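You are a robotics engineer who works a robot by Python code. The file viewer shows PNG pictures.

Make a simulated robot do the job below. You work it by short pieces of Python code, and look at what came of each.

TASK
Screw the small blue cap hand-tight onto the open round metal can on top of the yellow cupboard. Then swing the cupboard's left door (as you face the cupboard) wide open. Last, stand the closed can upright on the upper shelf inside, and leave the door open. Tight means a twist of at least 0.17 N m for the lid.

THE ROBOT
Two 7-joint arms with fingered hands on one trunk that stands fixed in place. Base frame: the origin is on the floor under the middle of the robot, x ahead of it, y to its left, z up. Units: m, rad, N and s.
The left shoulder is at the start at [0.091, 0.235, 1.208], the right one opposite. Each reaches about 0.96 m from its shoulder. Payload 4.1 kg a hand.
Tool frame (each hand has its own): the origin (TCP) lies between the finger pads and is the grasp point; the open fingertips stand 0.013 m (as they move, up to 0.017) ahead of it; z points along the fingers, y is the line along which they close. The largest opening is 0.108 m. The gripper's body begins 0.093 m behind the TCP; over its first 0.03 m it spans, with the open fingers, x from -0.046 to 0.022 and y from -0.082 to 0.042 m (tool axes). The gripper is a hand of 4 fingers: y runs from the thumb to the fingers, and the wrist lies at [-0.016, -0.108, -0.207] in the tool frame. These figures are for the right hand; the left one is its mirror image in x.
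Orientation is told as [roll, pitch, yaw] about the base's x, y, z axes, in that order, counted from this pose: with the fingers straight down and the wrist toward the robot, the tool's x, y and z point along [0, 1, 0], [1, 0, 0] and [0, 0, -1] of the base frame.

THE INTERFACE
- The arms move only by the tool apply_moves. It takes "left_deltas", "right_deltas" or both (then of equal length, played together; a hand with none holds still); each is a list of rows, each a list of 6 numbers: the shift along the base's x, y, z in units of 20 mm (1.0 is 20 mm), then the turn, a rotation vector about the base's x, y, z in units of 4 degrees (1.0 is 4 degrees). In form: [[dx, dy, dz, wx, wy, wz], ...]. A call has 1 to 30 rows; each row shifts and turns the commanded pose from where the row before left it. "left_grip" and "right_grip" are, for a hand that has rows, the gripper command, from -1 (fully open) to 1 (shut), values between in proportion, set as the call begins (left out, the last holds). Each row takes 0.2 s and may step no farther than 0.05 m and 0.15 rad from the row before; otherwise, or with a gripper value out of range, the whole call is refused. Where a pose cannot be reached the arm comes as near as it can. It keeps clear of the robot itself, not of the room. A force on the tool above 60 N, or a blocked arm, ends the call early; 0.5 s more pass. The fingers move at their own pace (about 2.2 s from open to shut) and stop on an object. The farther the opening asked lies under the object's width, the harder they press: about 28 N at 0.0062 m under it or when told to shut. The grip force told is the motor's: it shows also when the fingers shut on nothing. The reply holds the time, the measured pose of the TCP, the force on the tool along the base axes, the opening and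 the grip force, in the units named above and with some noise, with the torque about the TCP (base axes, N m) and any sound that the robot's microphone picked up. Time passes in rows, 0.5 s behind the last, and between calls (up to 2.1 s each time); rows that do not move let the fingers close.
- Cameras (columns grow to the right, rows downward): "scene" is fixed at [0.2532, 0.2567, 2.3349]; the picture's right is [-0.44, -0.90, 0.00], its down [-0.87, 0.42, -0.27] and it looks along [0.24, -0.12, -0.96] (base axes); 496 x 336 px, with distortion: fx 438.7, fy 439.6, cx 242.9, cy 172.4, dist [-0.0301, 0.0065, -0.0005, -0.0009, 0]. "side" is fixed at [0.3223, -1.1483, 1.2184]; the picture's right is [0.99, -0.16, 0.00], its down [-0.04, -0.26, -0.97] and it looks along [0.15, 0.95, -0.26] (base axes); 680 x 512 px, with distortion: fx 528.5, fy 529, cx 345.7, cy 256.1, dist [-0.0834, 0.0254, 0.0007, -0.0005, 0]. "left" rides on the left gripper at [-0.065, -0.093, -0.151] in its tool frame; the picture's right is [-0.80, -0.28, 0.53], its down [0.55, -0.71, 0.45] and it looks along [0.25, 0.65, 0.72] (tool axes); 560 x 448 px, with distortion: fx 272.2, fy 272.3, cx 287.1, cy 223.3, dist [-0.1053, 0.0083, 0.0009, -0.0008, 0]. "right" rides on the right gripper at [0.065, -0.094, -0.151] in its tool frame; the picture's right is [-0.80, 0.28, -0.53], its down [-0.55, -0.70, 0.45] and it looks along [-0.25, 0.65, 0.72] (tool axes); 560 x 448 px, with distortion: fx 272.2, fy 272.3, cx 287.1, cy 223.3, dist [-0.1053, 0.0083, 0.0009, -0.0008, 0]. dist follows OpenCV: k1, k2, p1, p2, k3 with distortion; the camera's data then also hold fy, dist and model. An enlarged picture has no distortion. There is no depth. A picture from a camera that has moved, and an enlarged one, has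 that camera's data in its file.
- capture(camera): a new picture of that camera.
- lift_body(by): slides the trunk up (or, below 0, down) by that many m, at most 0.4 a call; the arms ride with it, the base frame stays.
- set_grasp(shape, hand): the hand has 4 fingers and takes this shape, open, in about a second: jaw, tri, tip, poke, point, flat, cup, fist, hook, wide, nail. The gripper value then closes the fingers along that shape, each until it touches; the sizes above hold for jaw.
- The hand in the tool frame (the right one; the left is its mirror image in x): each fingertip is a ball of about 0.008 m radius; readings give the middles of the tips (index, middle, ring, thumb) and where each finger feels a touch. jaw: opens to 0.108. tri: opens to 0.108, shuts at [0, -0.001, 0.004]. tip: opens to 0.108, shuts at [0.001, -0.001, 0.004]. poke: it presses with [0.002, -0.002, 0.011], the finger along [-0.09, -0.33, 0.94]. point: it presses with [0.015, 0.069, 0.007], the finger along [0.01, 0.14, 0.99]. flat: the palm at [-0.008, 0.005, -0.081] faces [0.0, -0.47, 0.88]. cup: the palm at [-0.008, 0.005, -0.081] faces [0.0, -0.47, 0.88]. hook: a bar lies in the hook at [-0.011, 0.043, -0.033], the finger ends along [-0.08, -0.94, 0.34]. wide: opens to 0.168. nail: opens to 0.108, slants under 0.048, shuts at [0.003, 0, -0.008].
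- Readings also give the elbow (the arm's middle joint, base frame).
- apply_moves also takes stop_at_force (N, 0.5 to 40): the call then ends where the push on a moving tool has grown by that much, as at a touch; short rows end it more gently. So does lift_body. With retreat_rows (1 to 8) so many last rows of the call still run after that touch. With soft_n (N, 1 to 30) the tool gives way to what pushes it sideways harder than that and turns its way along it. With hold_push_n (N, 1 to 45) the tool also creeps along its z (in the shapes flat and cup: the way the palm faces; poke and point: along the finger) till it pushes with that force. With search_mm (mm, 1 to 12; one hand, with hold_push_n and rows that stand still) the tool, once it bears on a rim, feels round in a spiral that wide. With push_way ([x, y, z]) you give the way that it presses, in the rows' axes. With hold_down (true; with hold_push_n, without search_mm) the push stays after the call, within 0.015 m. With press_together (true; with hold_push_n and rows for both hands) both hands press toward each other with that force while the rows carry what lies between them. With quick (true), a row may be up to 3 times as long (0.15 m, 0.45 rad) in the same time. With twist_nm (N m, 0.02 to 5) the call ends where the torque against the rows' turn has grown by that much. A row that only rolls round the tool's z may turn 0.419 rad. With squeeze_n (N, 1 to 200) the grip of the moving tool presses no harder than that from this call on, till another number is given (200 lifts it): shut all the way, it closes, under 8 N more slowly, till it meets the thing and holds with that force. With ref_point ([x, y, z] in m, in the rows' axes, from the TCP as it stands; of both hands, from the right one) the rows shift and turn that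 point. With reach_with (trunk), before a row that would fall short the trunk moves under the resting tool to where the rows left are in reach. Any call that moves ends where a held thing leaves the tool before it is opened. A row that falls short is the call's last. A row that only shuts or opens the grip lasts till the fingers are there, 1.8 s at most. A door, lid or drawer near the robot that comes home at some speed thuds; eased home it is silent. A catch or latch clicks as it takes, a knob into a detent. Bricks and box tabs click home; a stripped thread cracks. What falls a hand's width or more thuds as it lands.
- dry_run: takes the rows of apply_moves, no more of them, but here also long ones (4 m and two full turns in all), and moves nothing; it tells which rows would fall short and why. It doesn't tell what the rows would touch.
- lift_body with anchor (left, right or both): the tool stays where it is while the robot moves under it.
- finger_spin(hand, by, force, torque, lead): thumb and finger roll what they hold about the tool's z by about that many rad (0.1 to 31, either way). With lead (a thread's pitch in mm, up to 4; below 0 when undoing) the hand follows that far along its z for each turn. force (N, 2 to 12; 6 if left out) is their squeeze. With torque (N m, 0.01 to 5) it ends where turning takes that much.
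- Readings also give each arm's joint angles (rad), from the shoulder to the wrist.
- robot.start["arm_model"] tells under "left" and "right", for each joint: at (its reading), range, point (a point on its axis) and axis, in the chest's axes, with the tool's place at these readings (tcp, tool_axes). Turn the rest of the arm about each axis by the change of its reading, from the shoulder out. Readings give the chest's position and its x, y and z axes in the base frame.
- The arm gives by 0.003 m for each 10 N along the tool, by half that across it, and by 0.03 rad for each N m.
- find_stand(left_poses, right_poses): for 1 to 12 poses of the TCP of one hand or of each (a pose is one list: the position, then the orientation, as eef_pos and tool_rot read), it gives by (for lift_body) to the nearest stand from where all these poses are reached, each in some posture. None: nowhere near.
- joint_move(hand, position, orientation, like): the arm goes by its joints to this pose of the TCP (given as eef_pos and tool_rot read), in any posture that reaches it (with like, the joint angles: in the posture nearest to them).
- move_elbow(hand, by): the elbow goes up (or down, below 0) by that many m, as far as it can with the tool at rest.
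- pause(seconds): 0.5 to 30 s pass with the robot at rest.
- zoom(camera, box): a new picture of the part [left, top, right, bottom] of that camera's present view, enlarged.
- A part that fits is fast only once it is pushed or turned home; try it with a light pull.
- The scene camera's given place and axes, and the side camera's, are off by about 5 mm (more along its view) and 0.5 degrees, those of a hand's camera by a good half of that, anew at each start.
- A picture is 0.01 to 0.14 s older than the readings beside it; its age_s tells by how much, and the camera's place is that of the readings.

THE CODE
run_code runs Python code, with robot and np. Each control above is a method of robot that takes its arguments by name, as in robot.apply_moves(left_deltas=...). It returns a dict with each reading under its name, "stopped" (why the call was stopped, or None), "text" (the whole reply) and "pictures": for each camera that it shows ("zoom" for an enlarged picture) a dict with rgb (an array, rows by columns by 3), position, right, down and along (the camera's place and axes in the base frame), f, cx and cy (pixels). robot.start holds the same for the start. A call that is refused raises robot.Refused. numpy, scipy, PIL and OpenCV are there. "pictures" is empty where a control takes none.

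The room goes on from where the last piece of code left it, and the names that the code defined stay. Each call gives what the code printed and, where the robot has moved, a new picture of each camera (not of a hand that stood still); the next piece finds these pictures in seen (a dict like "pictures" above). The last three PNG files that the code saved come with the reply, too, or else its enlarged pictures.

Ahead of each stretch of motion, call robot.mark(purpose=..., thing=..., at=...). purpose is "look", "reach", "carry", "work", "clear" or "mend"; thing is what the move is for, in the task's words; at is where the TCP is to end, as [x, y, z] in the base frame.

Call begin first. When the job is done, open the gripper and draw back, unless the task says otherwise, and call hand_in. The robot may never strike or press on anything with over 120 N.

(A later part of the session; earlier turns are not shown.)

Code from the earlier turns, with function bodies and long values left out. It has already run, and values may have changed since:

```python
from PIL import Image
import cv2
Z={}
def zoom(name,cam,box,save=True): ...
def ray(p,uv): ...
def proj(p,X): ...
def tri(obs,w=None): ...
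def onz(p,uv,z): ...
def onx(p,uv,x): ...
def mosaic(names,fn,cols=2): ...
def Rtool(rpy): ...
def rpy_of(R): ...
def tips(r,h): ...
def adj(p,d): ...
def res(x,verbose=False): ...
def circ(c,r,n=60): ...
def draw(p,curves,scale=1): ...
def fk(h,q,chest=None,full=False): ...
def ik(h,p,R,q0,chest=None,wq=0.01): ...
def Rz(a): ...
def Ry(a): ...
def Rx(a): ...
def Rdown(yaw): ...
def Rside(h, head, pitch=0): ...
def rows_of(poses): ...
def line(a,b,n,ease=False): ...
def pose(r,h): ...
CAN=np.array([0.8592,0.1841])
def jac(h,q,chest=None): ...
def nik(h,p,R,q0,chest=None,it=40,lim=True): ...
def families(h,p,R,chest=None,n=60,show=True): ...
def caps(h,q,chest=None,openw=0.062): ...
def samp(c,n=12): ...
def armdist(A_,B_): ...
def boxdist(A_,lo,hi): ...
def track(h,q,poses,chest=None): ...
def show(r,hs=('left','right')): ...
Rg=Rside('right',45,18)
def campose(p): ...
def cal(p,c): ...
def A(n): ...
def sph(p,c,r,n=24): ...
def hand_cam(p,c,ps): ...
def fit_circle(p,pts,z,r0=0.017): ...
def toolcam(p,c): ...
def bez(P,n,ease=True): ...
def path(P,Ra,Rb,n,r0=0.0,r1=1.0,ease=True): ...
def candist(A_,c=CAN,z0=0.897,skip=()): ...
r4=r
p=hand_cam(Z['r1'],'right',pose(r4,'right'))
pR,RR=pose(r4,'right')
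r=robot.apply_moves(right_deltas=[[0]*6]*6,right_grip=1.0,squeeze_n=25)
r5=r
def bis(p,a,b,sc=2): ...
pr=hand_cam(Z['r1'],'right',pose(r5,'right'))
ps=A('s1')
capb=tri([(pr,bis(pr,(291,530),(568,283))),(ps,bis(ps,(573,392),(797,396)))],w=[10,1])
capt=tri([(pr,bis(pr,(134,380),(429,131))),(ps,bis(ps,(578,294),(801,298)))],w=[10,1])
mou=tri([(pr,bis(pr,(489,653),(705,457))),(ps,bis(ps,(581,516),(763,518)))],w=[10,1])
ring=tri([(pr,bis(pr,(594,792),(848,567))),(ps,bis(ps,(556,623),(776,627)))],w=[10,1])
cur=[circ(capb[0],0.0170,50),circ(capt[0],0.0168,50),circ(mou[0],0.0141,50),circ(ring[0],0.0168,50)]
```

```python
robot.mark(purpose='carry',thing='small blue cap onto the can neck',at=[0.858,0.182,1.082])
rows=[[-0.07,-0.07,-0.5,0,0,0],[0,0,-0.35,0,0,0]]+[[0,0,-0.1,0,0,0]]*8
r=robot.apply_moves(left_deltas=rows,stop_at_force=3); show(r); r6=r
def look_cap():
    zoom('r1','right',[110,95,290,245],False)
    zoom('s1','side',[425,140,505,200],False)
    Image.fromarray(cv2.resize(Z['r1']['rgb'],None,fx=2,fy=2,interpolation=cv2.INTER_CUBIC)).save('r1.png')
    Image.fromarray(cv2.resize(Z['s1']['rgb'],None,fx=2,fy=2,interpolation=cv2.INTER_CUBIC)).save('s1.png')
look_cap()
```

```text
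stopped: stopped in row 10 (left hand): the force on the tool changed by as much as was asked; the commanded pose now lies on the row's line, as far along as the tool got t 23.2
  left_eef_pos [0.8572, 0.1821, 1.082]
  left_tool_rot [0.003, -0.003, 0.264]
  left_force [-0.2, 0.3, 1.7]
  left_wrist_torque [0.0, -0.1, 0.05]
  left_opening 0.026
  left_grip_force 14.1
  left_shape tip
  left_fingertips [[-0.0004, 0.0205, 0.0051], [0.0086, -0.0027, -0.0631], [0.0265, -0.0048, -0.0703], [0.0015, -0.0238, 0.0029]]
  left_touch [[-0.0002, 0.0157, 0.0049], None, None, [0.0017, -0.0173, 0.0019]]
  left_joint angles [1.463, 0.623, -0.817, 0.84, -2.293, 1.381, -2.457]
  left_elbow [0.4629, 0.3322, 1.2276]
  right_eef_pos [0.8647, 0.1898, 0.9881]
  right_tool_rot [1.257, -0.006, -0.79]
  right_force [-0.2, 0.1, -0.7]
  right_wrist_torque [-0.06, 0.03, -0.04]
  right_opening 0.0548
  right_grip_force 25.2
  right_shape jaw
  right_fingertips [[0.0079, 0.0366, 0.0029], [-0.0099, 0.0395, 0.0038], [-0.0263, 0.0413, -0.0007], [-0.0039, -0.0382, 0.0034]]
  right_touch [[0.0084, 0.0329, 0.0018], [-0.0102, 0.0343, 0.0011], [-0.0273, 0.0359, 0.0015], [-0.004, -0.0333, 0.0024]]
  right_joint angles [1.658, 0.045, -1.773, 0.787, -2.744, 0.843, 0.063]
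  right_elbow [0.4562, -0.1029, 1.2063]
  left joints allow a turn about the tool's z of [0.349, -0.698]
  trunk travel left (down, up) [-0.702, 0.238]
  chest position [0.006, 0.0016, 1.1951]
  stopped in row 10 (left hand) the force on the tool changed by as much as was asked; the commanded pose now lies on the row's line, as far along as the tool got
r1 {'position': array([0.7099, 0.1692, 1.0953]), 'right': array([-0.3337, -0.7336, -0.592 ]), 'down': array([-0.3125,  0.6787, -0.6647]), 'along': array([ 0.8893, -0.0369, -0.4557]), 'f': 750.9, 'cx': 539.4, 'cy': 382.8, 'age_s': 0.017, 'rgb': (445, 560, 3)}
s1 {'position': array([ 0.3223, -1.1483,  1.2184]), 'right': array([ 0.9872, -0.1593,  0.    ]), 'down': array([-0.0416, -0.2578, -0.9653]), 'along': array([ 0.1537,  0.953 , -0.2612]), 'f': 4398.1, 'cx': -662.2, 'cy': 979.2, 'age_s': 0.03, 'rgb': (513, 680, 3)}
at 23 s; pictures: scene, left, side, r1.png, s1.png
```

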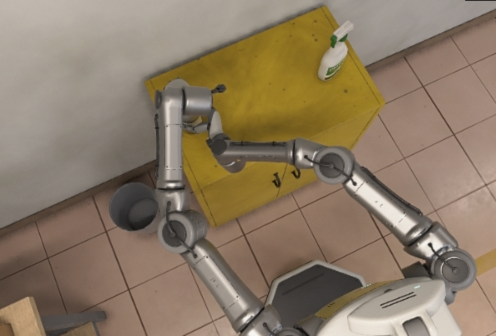

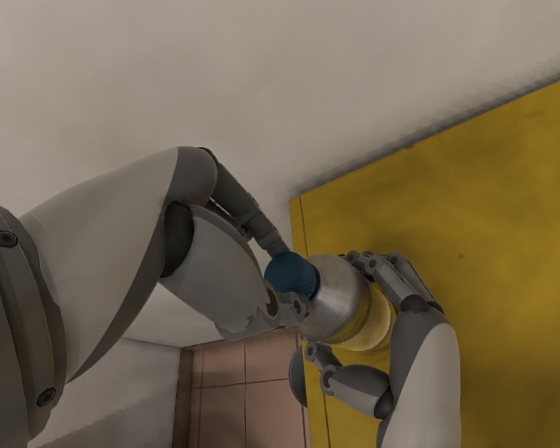

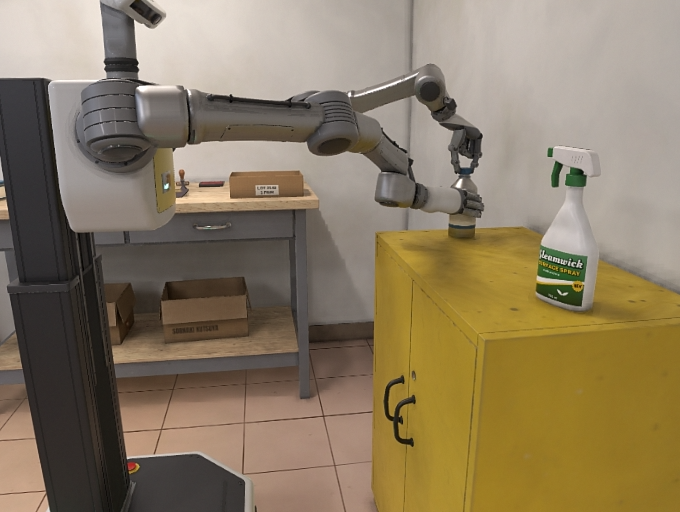

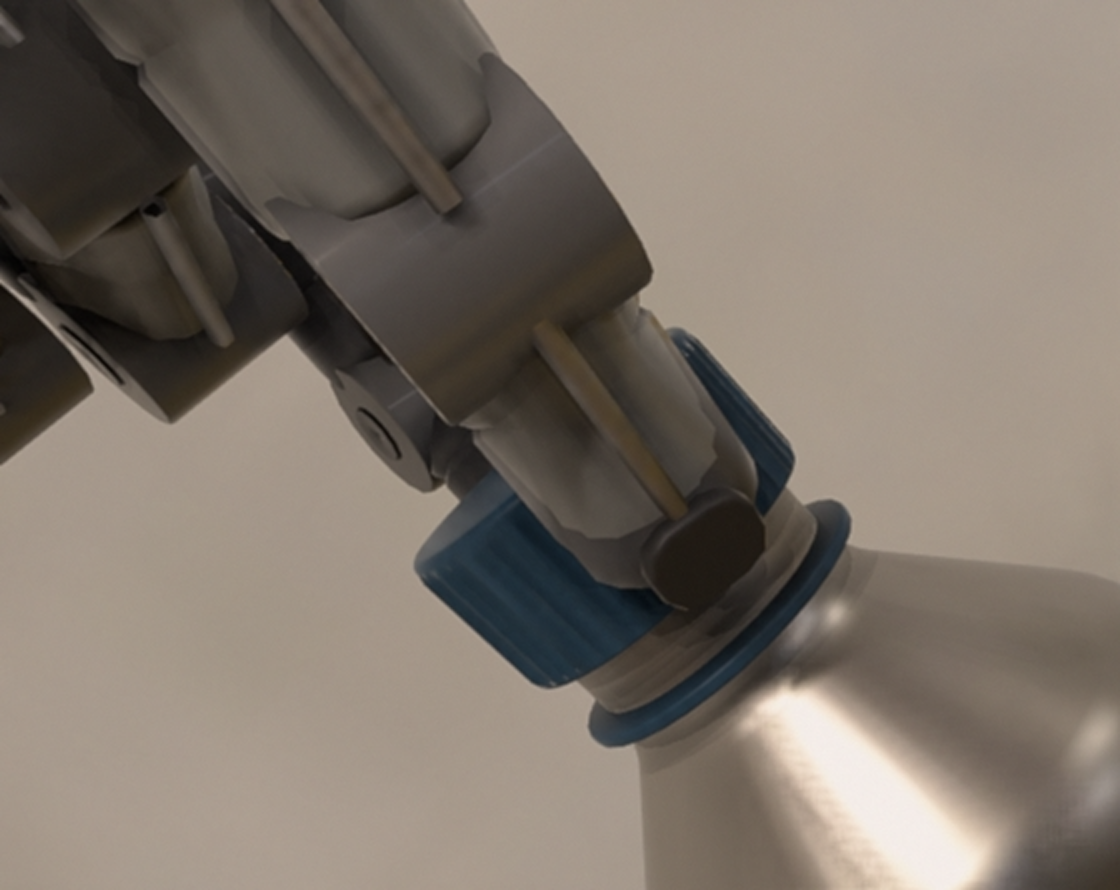

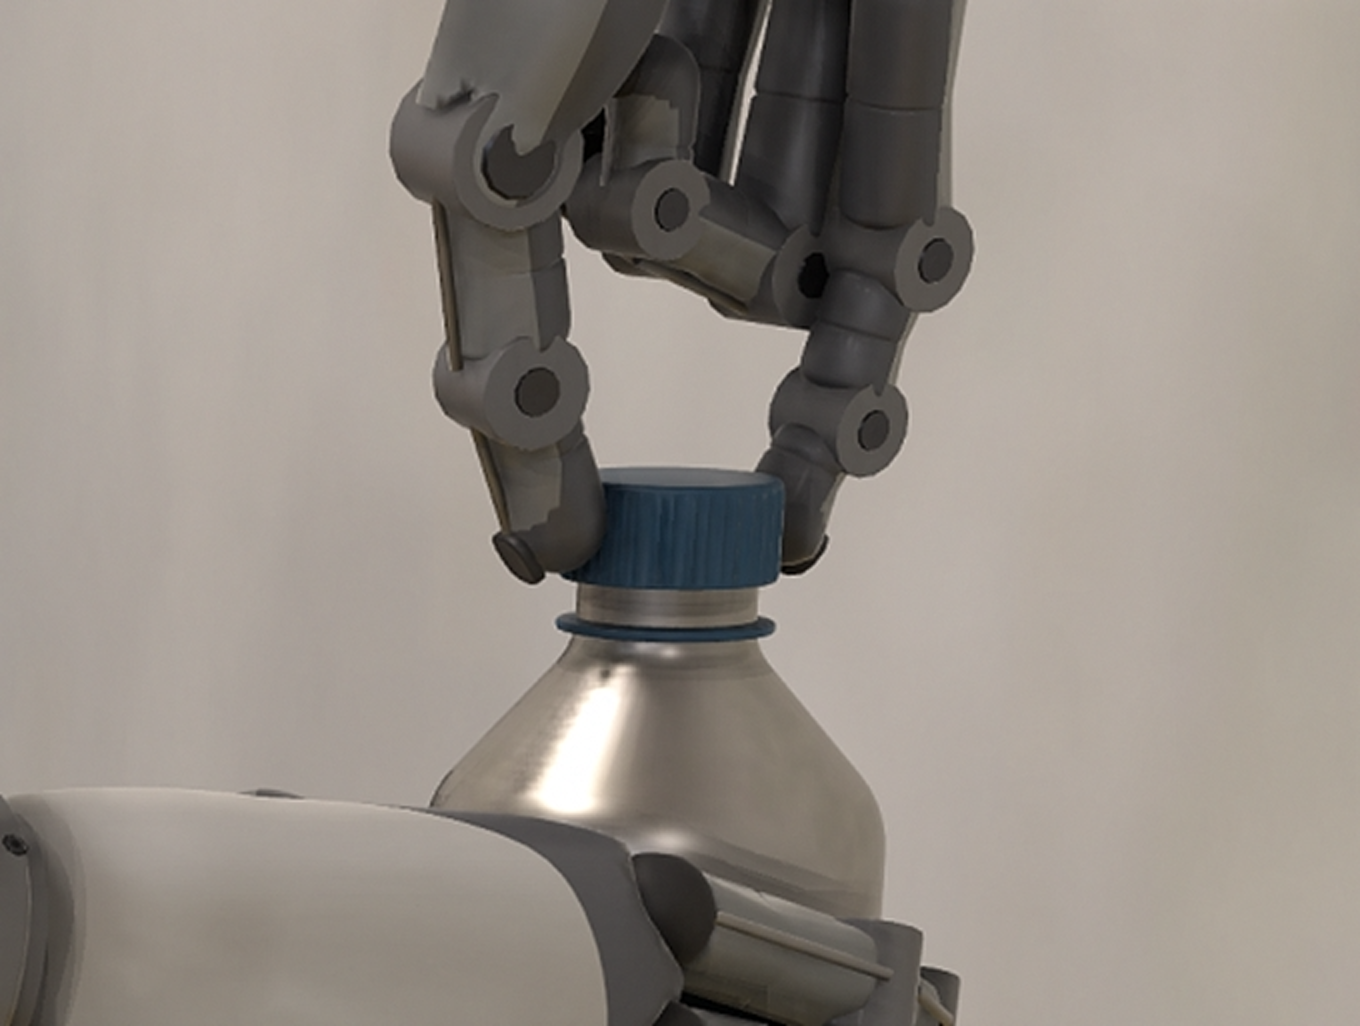

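```python
robot.mark(purpose='work',thing='screw the small blue cap tight',at=[0.857,0.182,1.078])
r=robot.finger_spin(hand='left',by=6.3,force=9,torque=0.28,lead=2.7); print(r['text']); r7=r
look_cap()
```

```text
time_s: 26.1
left_eef_pos: [0.8571, 0.1826, 1.0822]
left_tool_rot: [0.003, -0.001, 0.266]
left_force: [1.2, -1.5, 1.0]
left_mean force: [1.2, -0.51, 1.2]
left_wrist_torque: [0.02, -0.03, 0.01]
left_opening: 0.0279
left_grip_force: 9.2
left_shape: tip
left_fingertips: [[0.0007, 0.02, 0.0044], [0.0086, -0.0027, -0.0631], [0.0265, -0.0048, -0.0703], [0.0013, -0.0238, 0.0029]]
left_touch: [[-0.0018, 0.0144, 0.004], -, -, [0.0015, -0.0171, 0.0028]]
left_joint angles: [1.463, 0.625, -0.819, 0.84, -2.293, 1.382, -2.457]
left_elbow: [0.4625, 0.3356, 1.2283]
right_eef_pos: [0.8645, 0.1897, 0.9881]
right_tool_rot: [1.257, -0.006, -0.79]
right_force: [-0.7, 1.1, 0.5]
right_mean force: [-1.14, 0.77, 0.04]
right_wrist_torque: [-0.08, 0.0, -0.03]
right_opening: 0.0552
right_grip_force: 25.0
right_shape: jaw
right_fingertips: [[0.0077, 0.0366, 0.0036], [-0.0099, 0.0395, 0.0038], [-0.0263, 0.0413, -0.0007], [-0.0039, -0.0382, 0.0034]]
right_touch: [[0.0086, 0.0315, 0.0032], [-0.0085, 0.0346, 0.0022], [-0.0271, 0.0364, 0.0009], [-0.0047, -0.0333, 0.0019]]
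right_joint angles: [1.66, 0.045, -1.773, 0.789, -2.744, 0.845, 0.063]
right_elbow: [0.4562, -0.1029, 1.2063]
trunk travel left (down, up): [-0.702, 0.238]
chest position: [0.006, 0.0016, 1.1951]
chest axes: [[1.0, 0.0, -0.0056], [0.0, 1.0, -0.0014], [0.0056, 0.0014, 1.0]]
fingers rolled: 0.0
strokes: 0
stopped: the arm has no room for the strokes
r1 {'position': array([0.7095, 0.1694, 1.0953]), 'right': array([-0.3344, -0.7334, -0.5919]), 'down': array([-0.3113,  0.6788, -0.6651]), 'along': array([ 0.8895, -0.0382, -0.4552]), 'f': 750.9, 'cx': 539.4, 'cy': 382.8, 'age_s': 0.041, 'rgb': (445, 560, 3)}
s1 {'position': array([ 0.3223, -1.1483,  1.2184]), 'right': array([ 0.9872, -0.1593,  0.    ]), 'down': array([-0.0416, -0.2578, -0.9653]), 'along': array([ 0.1537,  0.953 , -0.2612]), 'f': 4398.1, 'cx': -662.2, 'cy': 979.2, 'age_s': 0.02, 'rgb': (513, 680, 3)}
at 26 s; pictures: scene, side, r1.png, s1.png
```

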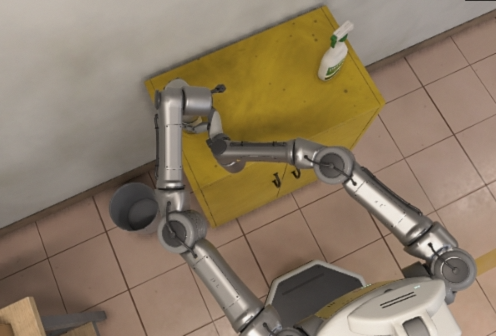

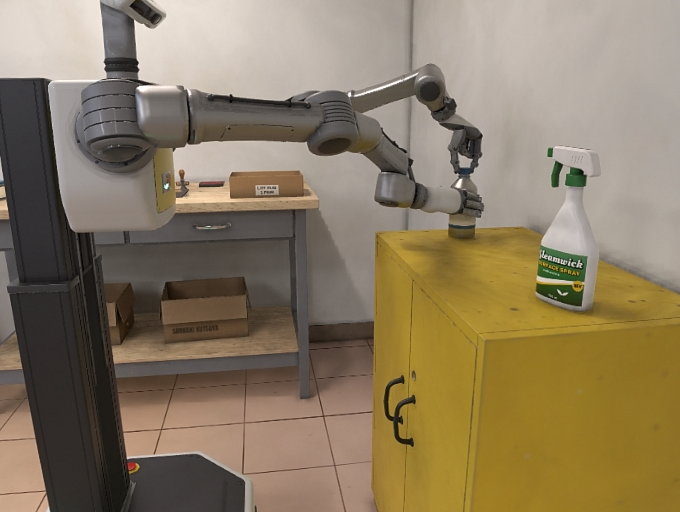

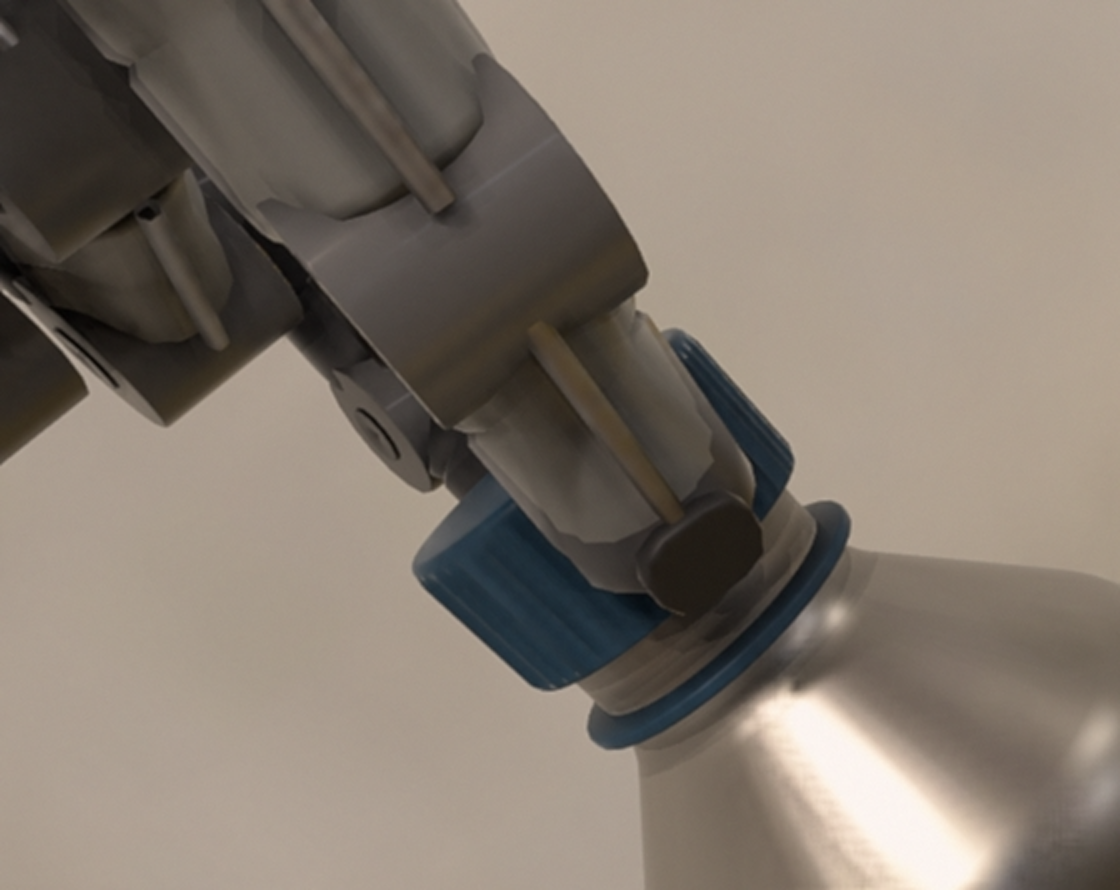

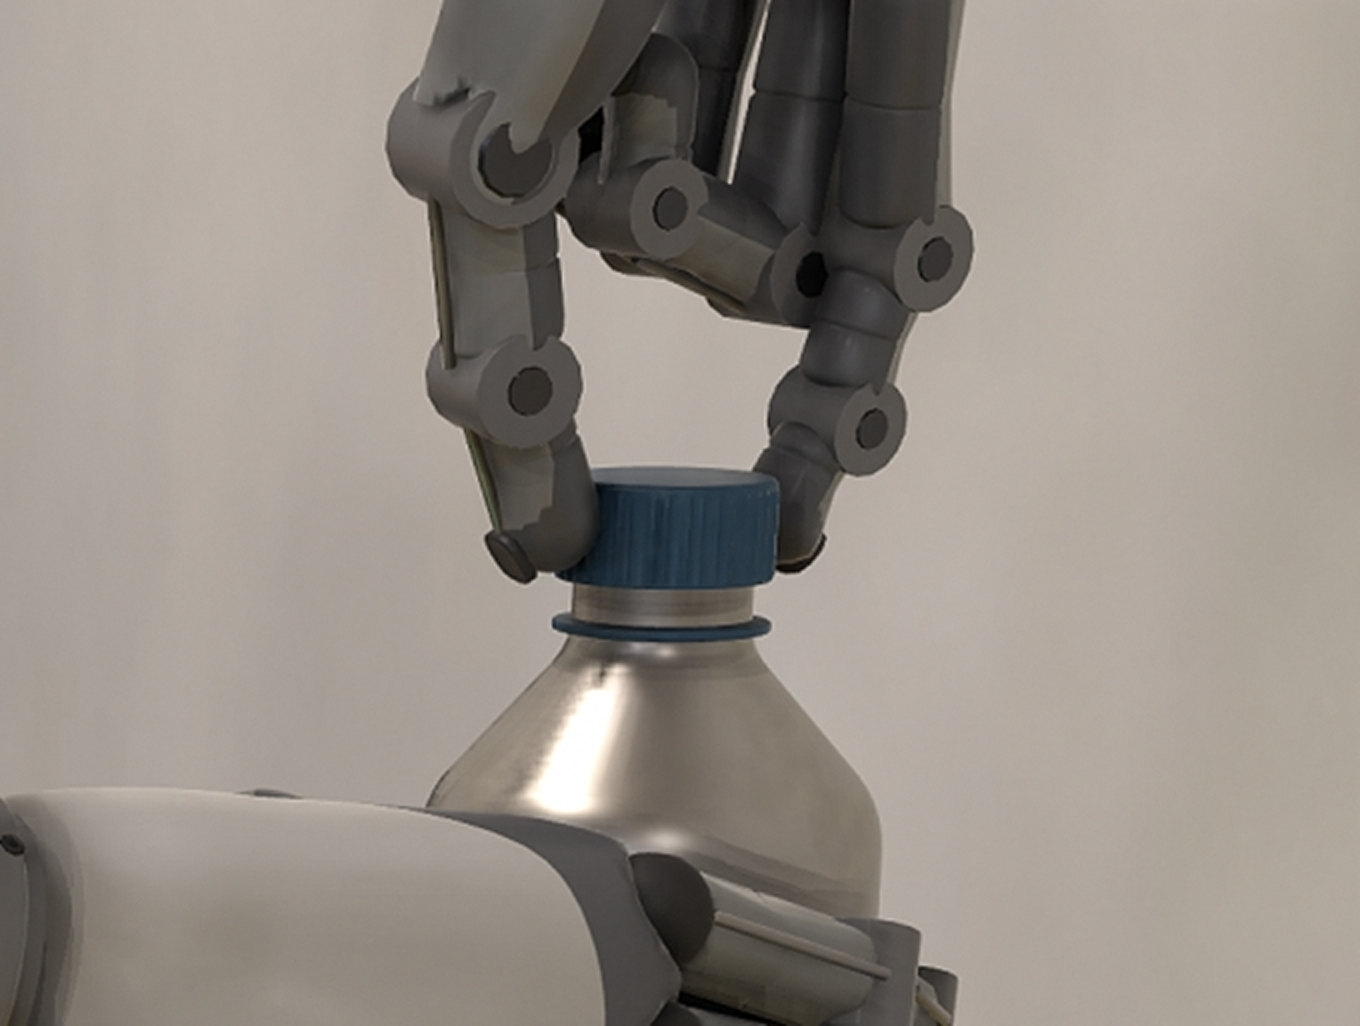

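```python
pL=np.array([0.8575,0.182,1.082])
def yawrows(p,y0,y1,step=10):
    n=int(abs(y1-y0)/step); return rows_of([(p,Rdown(y)) for y in np.linspace(y0,y1,n+1)])
for dxy in [(0,0),(-0.06,0),(-0.11,0),(-0.14,0),(-0.11,-0.06),(-0.14,-0.1),(-0.11,0.03)]:
    first=[[dxy[0]/0.02,dxy[1]/0.02,0,0,0,0]]
    for y1 in (-105,235):
        t=robot.dry_run(left_deltas=first+yawrows(pL,15,y1))['text'].split('\n')[0]
        print(dxy,y1,t[:170].replace('left hand would fall short: ',''))
```

```text
(0, 0) -105 row 5, 6, 7, 8, 9, 10, 11, 12, 13 (row 5: joint 7 at its end (1 is at the shoulder); short by 0.001 m and 0.227 rad; no clear posture reaches 
(0, 0) 235 row 7, 8, 9, 10, 11, 12, 13, 14, 15, 16, 17, 18, 19, 20, 21, 22, 23 (row 7: joint 5 at its end (1 is at the shoulder); short by 0.002 m and 0.
(-0.06, 0) -105 row 5, 6, 7, 8, 9, 10, 11, 12, 13 (row 5: joint 7 at its end (1 is at the shoulder); short by 0.001 m and 0.07 rad; no clear posture reaches t
(-0.06, 0) 235 row 10, 11, 12, 13, 14, 15, 16, 17, 18, 19, 20, 21, 22, 23 (row 10: joint 5 at its end (1 is at the shoulder); short by 0.002 m and 0.175 rad;
(-0.11, 0) -105 row 6, 7, 8, 9, 10, 11, 12, 13 (row 6: joint 7 at its end (1 is at the shoulder); short by 0.002 m and 0.14 rad; another posture of the arm re
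(-0.11, 0) 235 row 12, 13, 14, 15, 16, 17, 18, 19, 20, 21, 22, 23 (row 12: joint 3, 6 at its end (1 is at the shoulder); short by 0.001 m and 0.07 rad; no cl
(-0.14, 0) -105 row 6, 7, 8, 9, 10, 11, 12, 13 (row 6: joint 7 at its end (1 is at the shoulder); short by 0.0 m and 0.087 rad; another posture of the arm rea
(-0.14, 0) 235 row 2, 3, 4, 5, 6, 7, 8, 9, 10, 11, 12, 13, 14, 15, 16, 17, 18, 19, 20, 21, 22, 23 (row 2: the arm would meet the other arm; short by 0.003 m 
(-0.11, -0.06) -105 row 6, 7, 8, 9, 10, 11, 12, 13 (row 6: joint 7 at its end (1 is at the shoulder); short by 0.0 m and 0.07 rad; another posture of the arm reac
(-0.11, -0.06) 235 row 11, 12, 13, 14, 15, 16, 17, 18, 19, 20, 21, 22, 23 (row 11: joint 6 at its end (1 is at the shoulder); short by 0.0 m and 0.07 rad; no cle
(-0.14, -0.1) -105 row 3, 4, 5, 6, 7, 8, 9, 10, 11, 12, 13 (row 3: the arm would meet the other arm; short by 0.0 m and 0.087 rad; another posture of the arm rea
(-0.14, -0.1) 235 row 8, 9, 10, 11, 12, 13, 14, 15, 16, 17, 18, 19, 20, 21, 22, 23 (row 8: the arm would meet the other arm; short by 0.0 m and 0.14 rad; anothe
(-0.11, 0.03) -105 row 6, 7, 8, 9, 10, 11, 12, 13 (row 6: joint 7 at its end (1 is at the shoulder); short by 0.0 m and 0.175 rad; another posture of the arm rea
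(-0.11, 0.03) 235 row 13, 14, 15, 16, 17, 18, 19, 20, 21, 22, 23 (row 13: joint 3, 6 at its end (1 is at the shoulder); short by 0.002 m and 0.175 rad; no clear
at 26 s; pictures: scene, side
```

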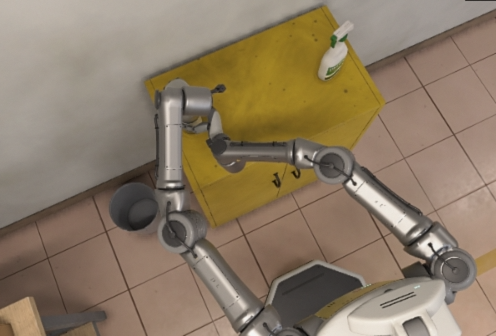

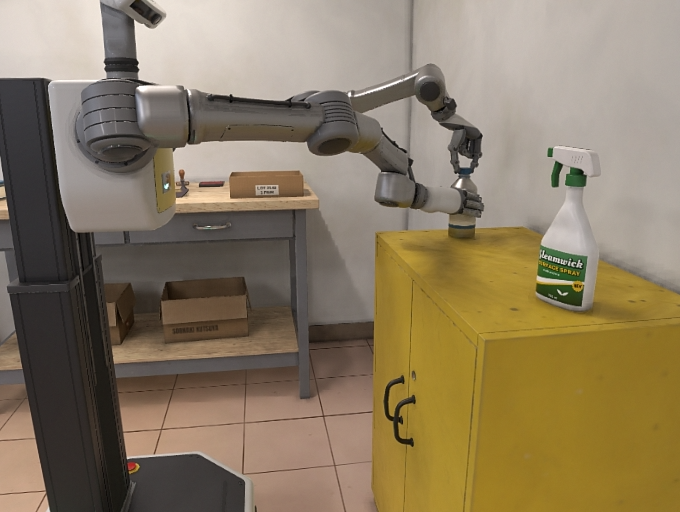

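```python
r=robot.finger_spin(hand='left',by=3.0,force=9); print(r['text']); r8=r
look_cap()
```

```text
time_s: 29.0
left_eef_pos: [0.8571, 0.1826, 1.0822]
left_tool_rot: [0.003, -0.001, 0.266]
left_force: [1.5, -1.4, 0.9]
left_mean force: [1.47, -0.49, 1.16]
left_wrist_torque: [0.05, -0.03, 0.05]
left_opening: 0.0279
left_grip_force: 9.0
left_shape: tip
left_fingertips: [[0.0007, 0.02, 0.0044], [0.0086, -0.0027, -0.0631], [0.0265, -0.0048, -0.0703], [0.0013, -0.0238, 0.0029]]
left_touch: [[-0.0012, 0.0151, 0.0034], -, -, [0.0019, -0.0186, 0.0033]]
left_joint angles: [1.463, 0.625, -0.819, 0.84, -2.293, 1.382, -2.457]
left_elbow: [0.4625, 0.3356, 1.2283]
right_eef_pos: [0.8645, 0.1897, 0.9881]
right_tool_rot: [1.256, -0.008, -0.79]
right_force: [-2.3, 0.8, -0.5]
right_mean force: [-1.25, 0.72, -0.02]
right_wrist_torque: [-0.05, -0.01, -0.05]
right_opening: 0.0552
right_grip_force: 25.2
right_shape: jaw
right_fingertips: [[0.0091, 0.0354, 0.005], [-0.0099, 0.0395, 0.0038], [-0.0263, 0.0413, -0.0007], [-0.0039, -0.0382, 0.0034]]
right_touch: [[0.0069, 0.032, 0.0033], [-0.0107, 0.0348, 0.0018], [-0.0272, 0.0354, 0.0008], [-0.0039, -0.0336, 0.002]]
right_joint angles: [1.66, 0.045, -1.773, 0.789, -2.744, 0.845, 0.063]
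right_elbow: [0.4515, -0.1044, 1.2047]
trunk travel left (down, up): [-0.702, 0.238]
chest position: [0.006, 0.0016, 1.1951]
chest axes: [[1.0, 0.0, -0.0056], [0.0, 1.0, -0.0014], [0.0056, 0.0014, 1.0]]
fingers rolled: 0.0
strokes: 0
stopped: the arm has no room for the strokes
r1 {'position': array([0.7096, 0.1693, 1.0956]), 'right': array([-0.3339, -0.7337, -0.5918]), 'down': array([-0.3111,  0.6784, -0.6656]), 'along': array([ 0.8899, -0.0381, -0.4547]), 'f': 750.9, 'cx': 539.4, 'cy': 382.8, 'age_s': 0.03, 'rgb': (445, 560, 3)}
s1 {'position': array([ 0.3223, -1.1483,  1.2184]), 'right': array([ 0.9872, -0.1593,  0.    ]), 'down': array([-0.0416, -0.2578, -0.9653]), 'along': array([ 0.1537,  0.953 , -0.2612]), 'f': 4398.1, 'cx': -662.2, 'cy': 979.2, 'age_s': 0.043, 'rgb': (513, 680, 3)}
at 29 s; pictures: scene, side, r1.png, s1.png
```

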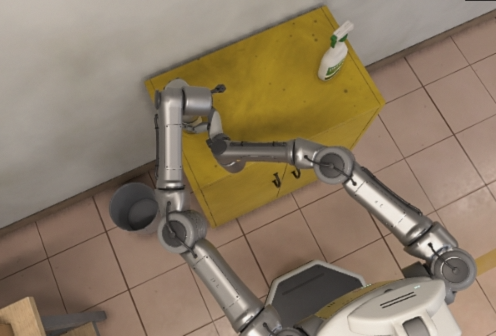

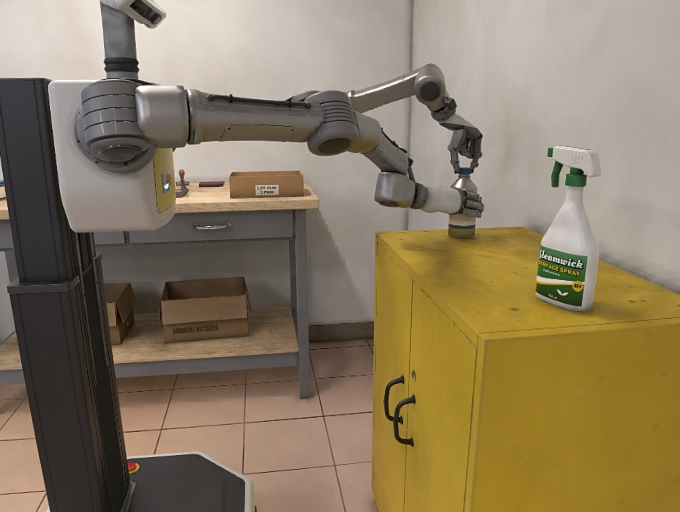

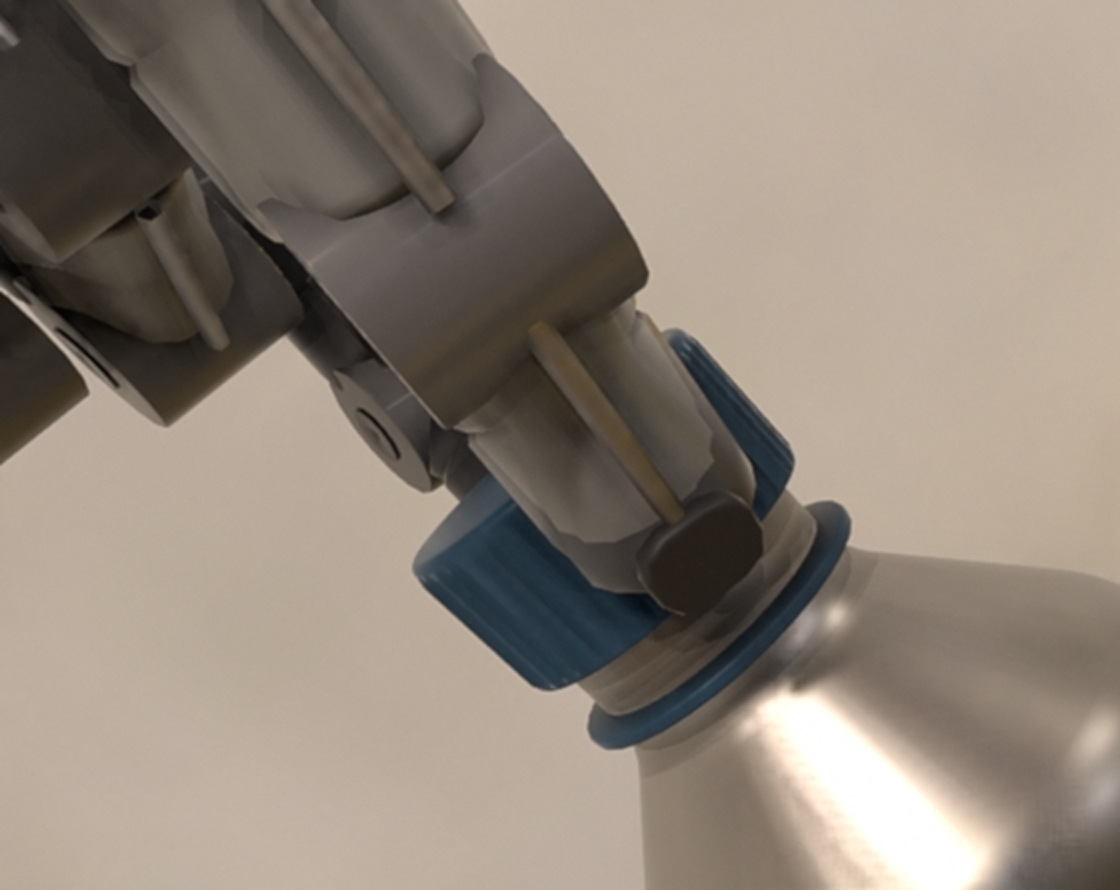

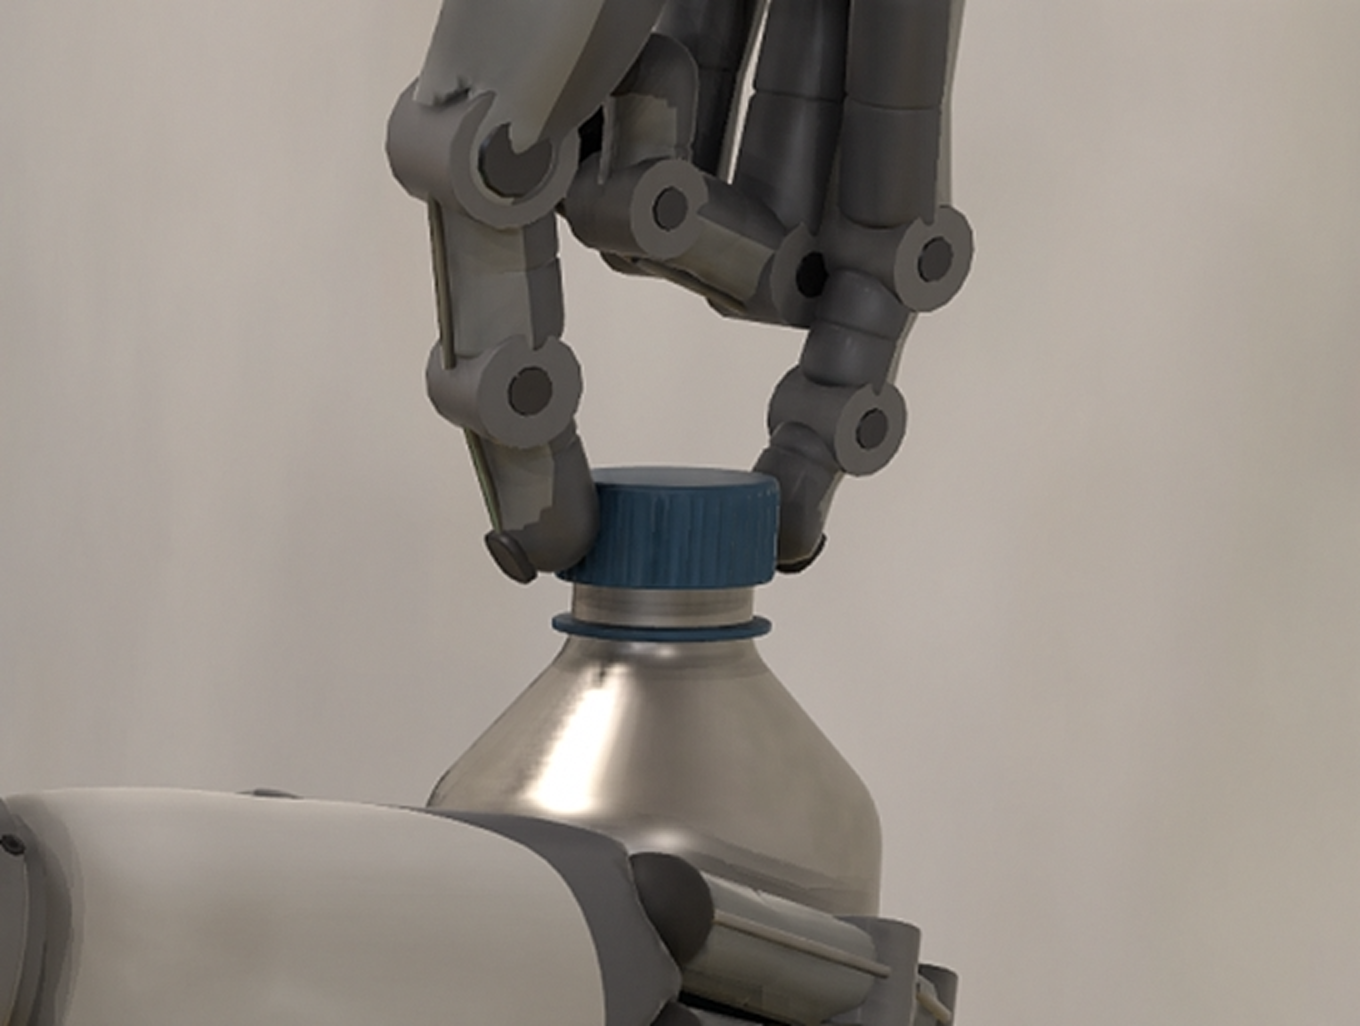

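```python
pR=np.array([0.865,0.190,0.9885])
def test_spot(dxy,head=45,ymax=155):
    d=np.r_[dxy,0]; out=[]
    Rr=Rside('right',head,18); pr_=pR+d
    Lp=[(pL,Rdown(15)),(pL,Rdown(-8))]+line((pL,Rdown(-8)),(pL+d,Rdown(55)),6)[1:]
    Rp=[(pR,Rg),(pR,Rg)]+line((pR,Rg),(pr_,Rr),6)[1:]
    ys=list(range(65,ymax+1,10)); Lp+=[(pL+d,Rdown(y)) for y in ys]; Rp+=[Rp[-1]]*len(ys)
    t=robot.dry_run(left_deltas=rows_of(Lp),right_deltas=rows_of(Rp))['text'].split('\n')
    import re
    for s in t:
        if 'short' in s or 'every' in s:
            m=re.search(r'\(row (\d+): ([^;]*);',s); out.append((s[:5],55+10*(int(m.group(1))-7),m.group(2)[:22]) if m else s)
    return out
for dxy in [(-0.09,0),(-0.12,0),(-0.14,0),(-0.12,-0.04),(-0.14,-0.06),(-0.12,0.02),(-0.14,-0.12)]:
    print(dxy,test_spot(dxy))
```

```text
(-0.09, 0) [('left ', 115, 'joint 4, 6 at its end ')]
(-0.12, 0) [('left ', 135, 'joint 3, 6 at its end ')]
(-0.14, 0) [('left ', 145, 'joint 3, 6 at its end ')]
(-0.12, -0.04) [('left ', 125, 'joint 3, 6 at its end ')]
(-0.14, -0.06) [('left ', 135, 'joint 3, 6 at its end ')]
(-0.12, 0.02) [('left ', 135, 'joint 3, 6 at its end ')]
(-0.14, -0.12) [('left ', 125, 'joint 3, 6 at its end ')]
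at 29 s; pictures: scene, side
```

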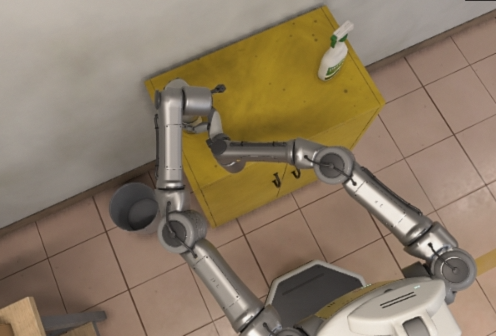

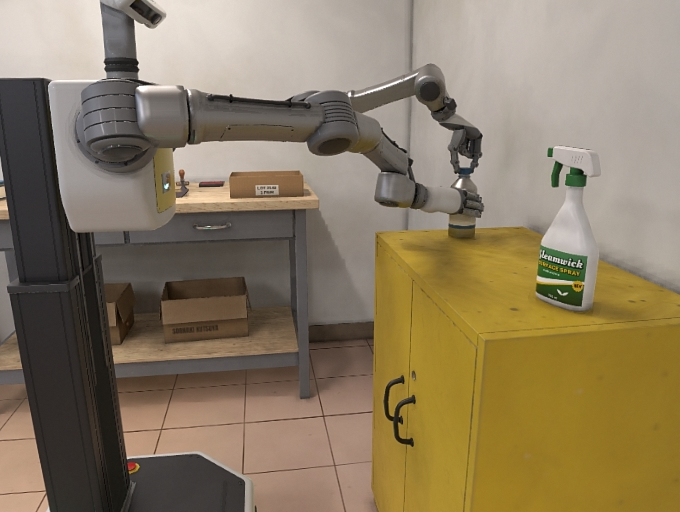

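```python
OFF=np.array([0.0004,-0.0015,0.0])   # cap axis in the left tool frame
def capose(c,yaw): 
    R=Rdown(yaw); return (np.array(c)-R@OFF,R)
cC=np.array([0.8571,0.1826,1.0822])+Rdown(15)@OFF
P=[capose(cC+[0,0,-0.001*t],15-23*t) for t in (0,0.25,0.6,0.87,1)]
robot.mark(purpose='work',thing='screw the small blue cap on (start the thread)',at=[0.857,0.182,1.081])
r=robot.apply_moves(left_deltas=rows_of(P),left_grip=1.0,squeeze_n=14,twist_nm=0.2); show(r); r9=r
cC=cC+[0,0,-0.001]
look_cap()
```

```text
stopped: None t 30.3
  left_eef_pos [0.8568, 0.1817, 1.0816]
  left_tool_rot [0.002, -0.004, -0.14]
  left_force [0.5, -0.7, 2.2]
  left_wrist_torque [-0.02, -0.03, 0.07]
  left_opening 0.0264
  left_grip_force 14.0
  left_shape tip
  left_fingertips [[0.0006, 0.0185, 0.0041], [0.0086, -0.0027, -0.0631], [0.0265, -0.0048, -0.0703], [0.0013, -0.0238, 0.0029]]
  left_touch [[-0.0009, 0.0149, 0.0035], None, None, [0.0015, -0.0176, 0.003]]
  left_joint angles [1.403, 0.658, -0.744, 0.813, -2.093, 1.246, -2.93]
  left_elbow [0.4574, 0.3537, 1.2098]
  right_eef_pos [0.8643, 0.1897, 0.9881]
  right_tool_rot [1.257, -0.005, -0.789]
  right_force [-2.1, 0.4, 0.5]
  right_wrist_torque [-0.05, -0.02, -0.03]
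  right_opening 0.0552
  right_grip_force 25.2
  right_shape jaw
  right_fingertips [[0.0091, 0.0354, 0.005], [-0.0099, 0.0395, 0.0038], [-0.0263, 0.0413, -0.0007], [-0.0039, -0.0382, 0.0034]]
  right_touch [[0.0075, 0.0319, 0.0032], [-0.01, 0.0333, 0.0023], [-0.0264, 0.0357, 0.0002], [-0.0041, -0.0327, 0.0015]]
  right_joint angles [1.658, 0.045, -1.773, 0.789, -2.744, 0.845, 0.063]
  right_elbow [0.4542, -0.1012, 1.205]
  left joints allow a turn about the tool's z of [0.0, -1.222]
  trunk travel left (down, up) [-0.702, 0.238]
  chest position [0.0058, 0.0016, 1.1951]
r1 {'position': array([0.7095, 0.1692, 1.0957]), 'right': array([-0.334 , -0.7335, -0.592 ]), 'down': array([-0.3116,  0.6786, -0.6652]), 'along': array([ 0.8897, -0.0377, -0.4552]), 'f': 750.9, 'cx': 539.4, 'cy': 382.8, 'age_s': 0.026, 'rgb': (445, 560, 3)}
s1 {'position': array([ 0.3223, -1.1483,  1.2184]), 'right': array([ 0.9872, -0.1593,  0.    ]), 'down': array([-0.0416, -0.2578, -0.9653]), 'along': array([ 0.1537,  0.953 , -0.2612]), 'f': 4398.1, 'cx': -662.2, 'cy': 979.2, 'age_s': 0.039, 'rgb': (513, 680, 3)}
at 30 s; pictures: scene, left, side, r1.png, s1.png
```

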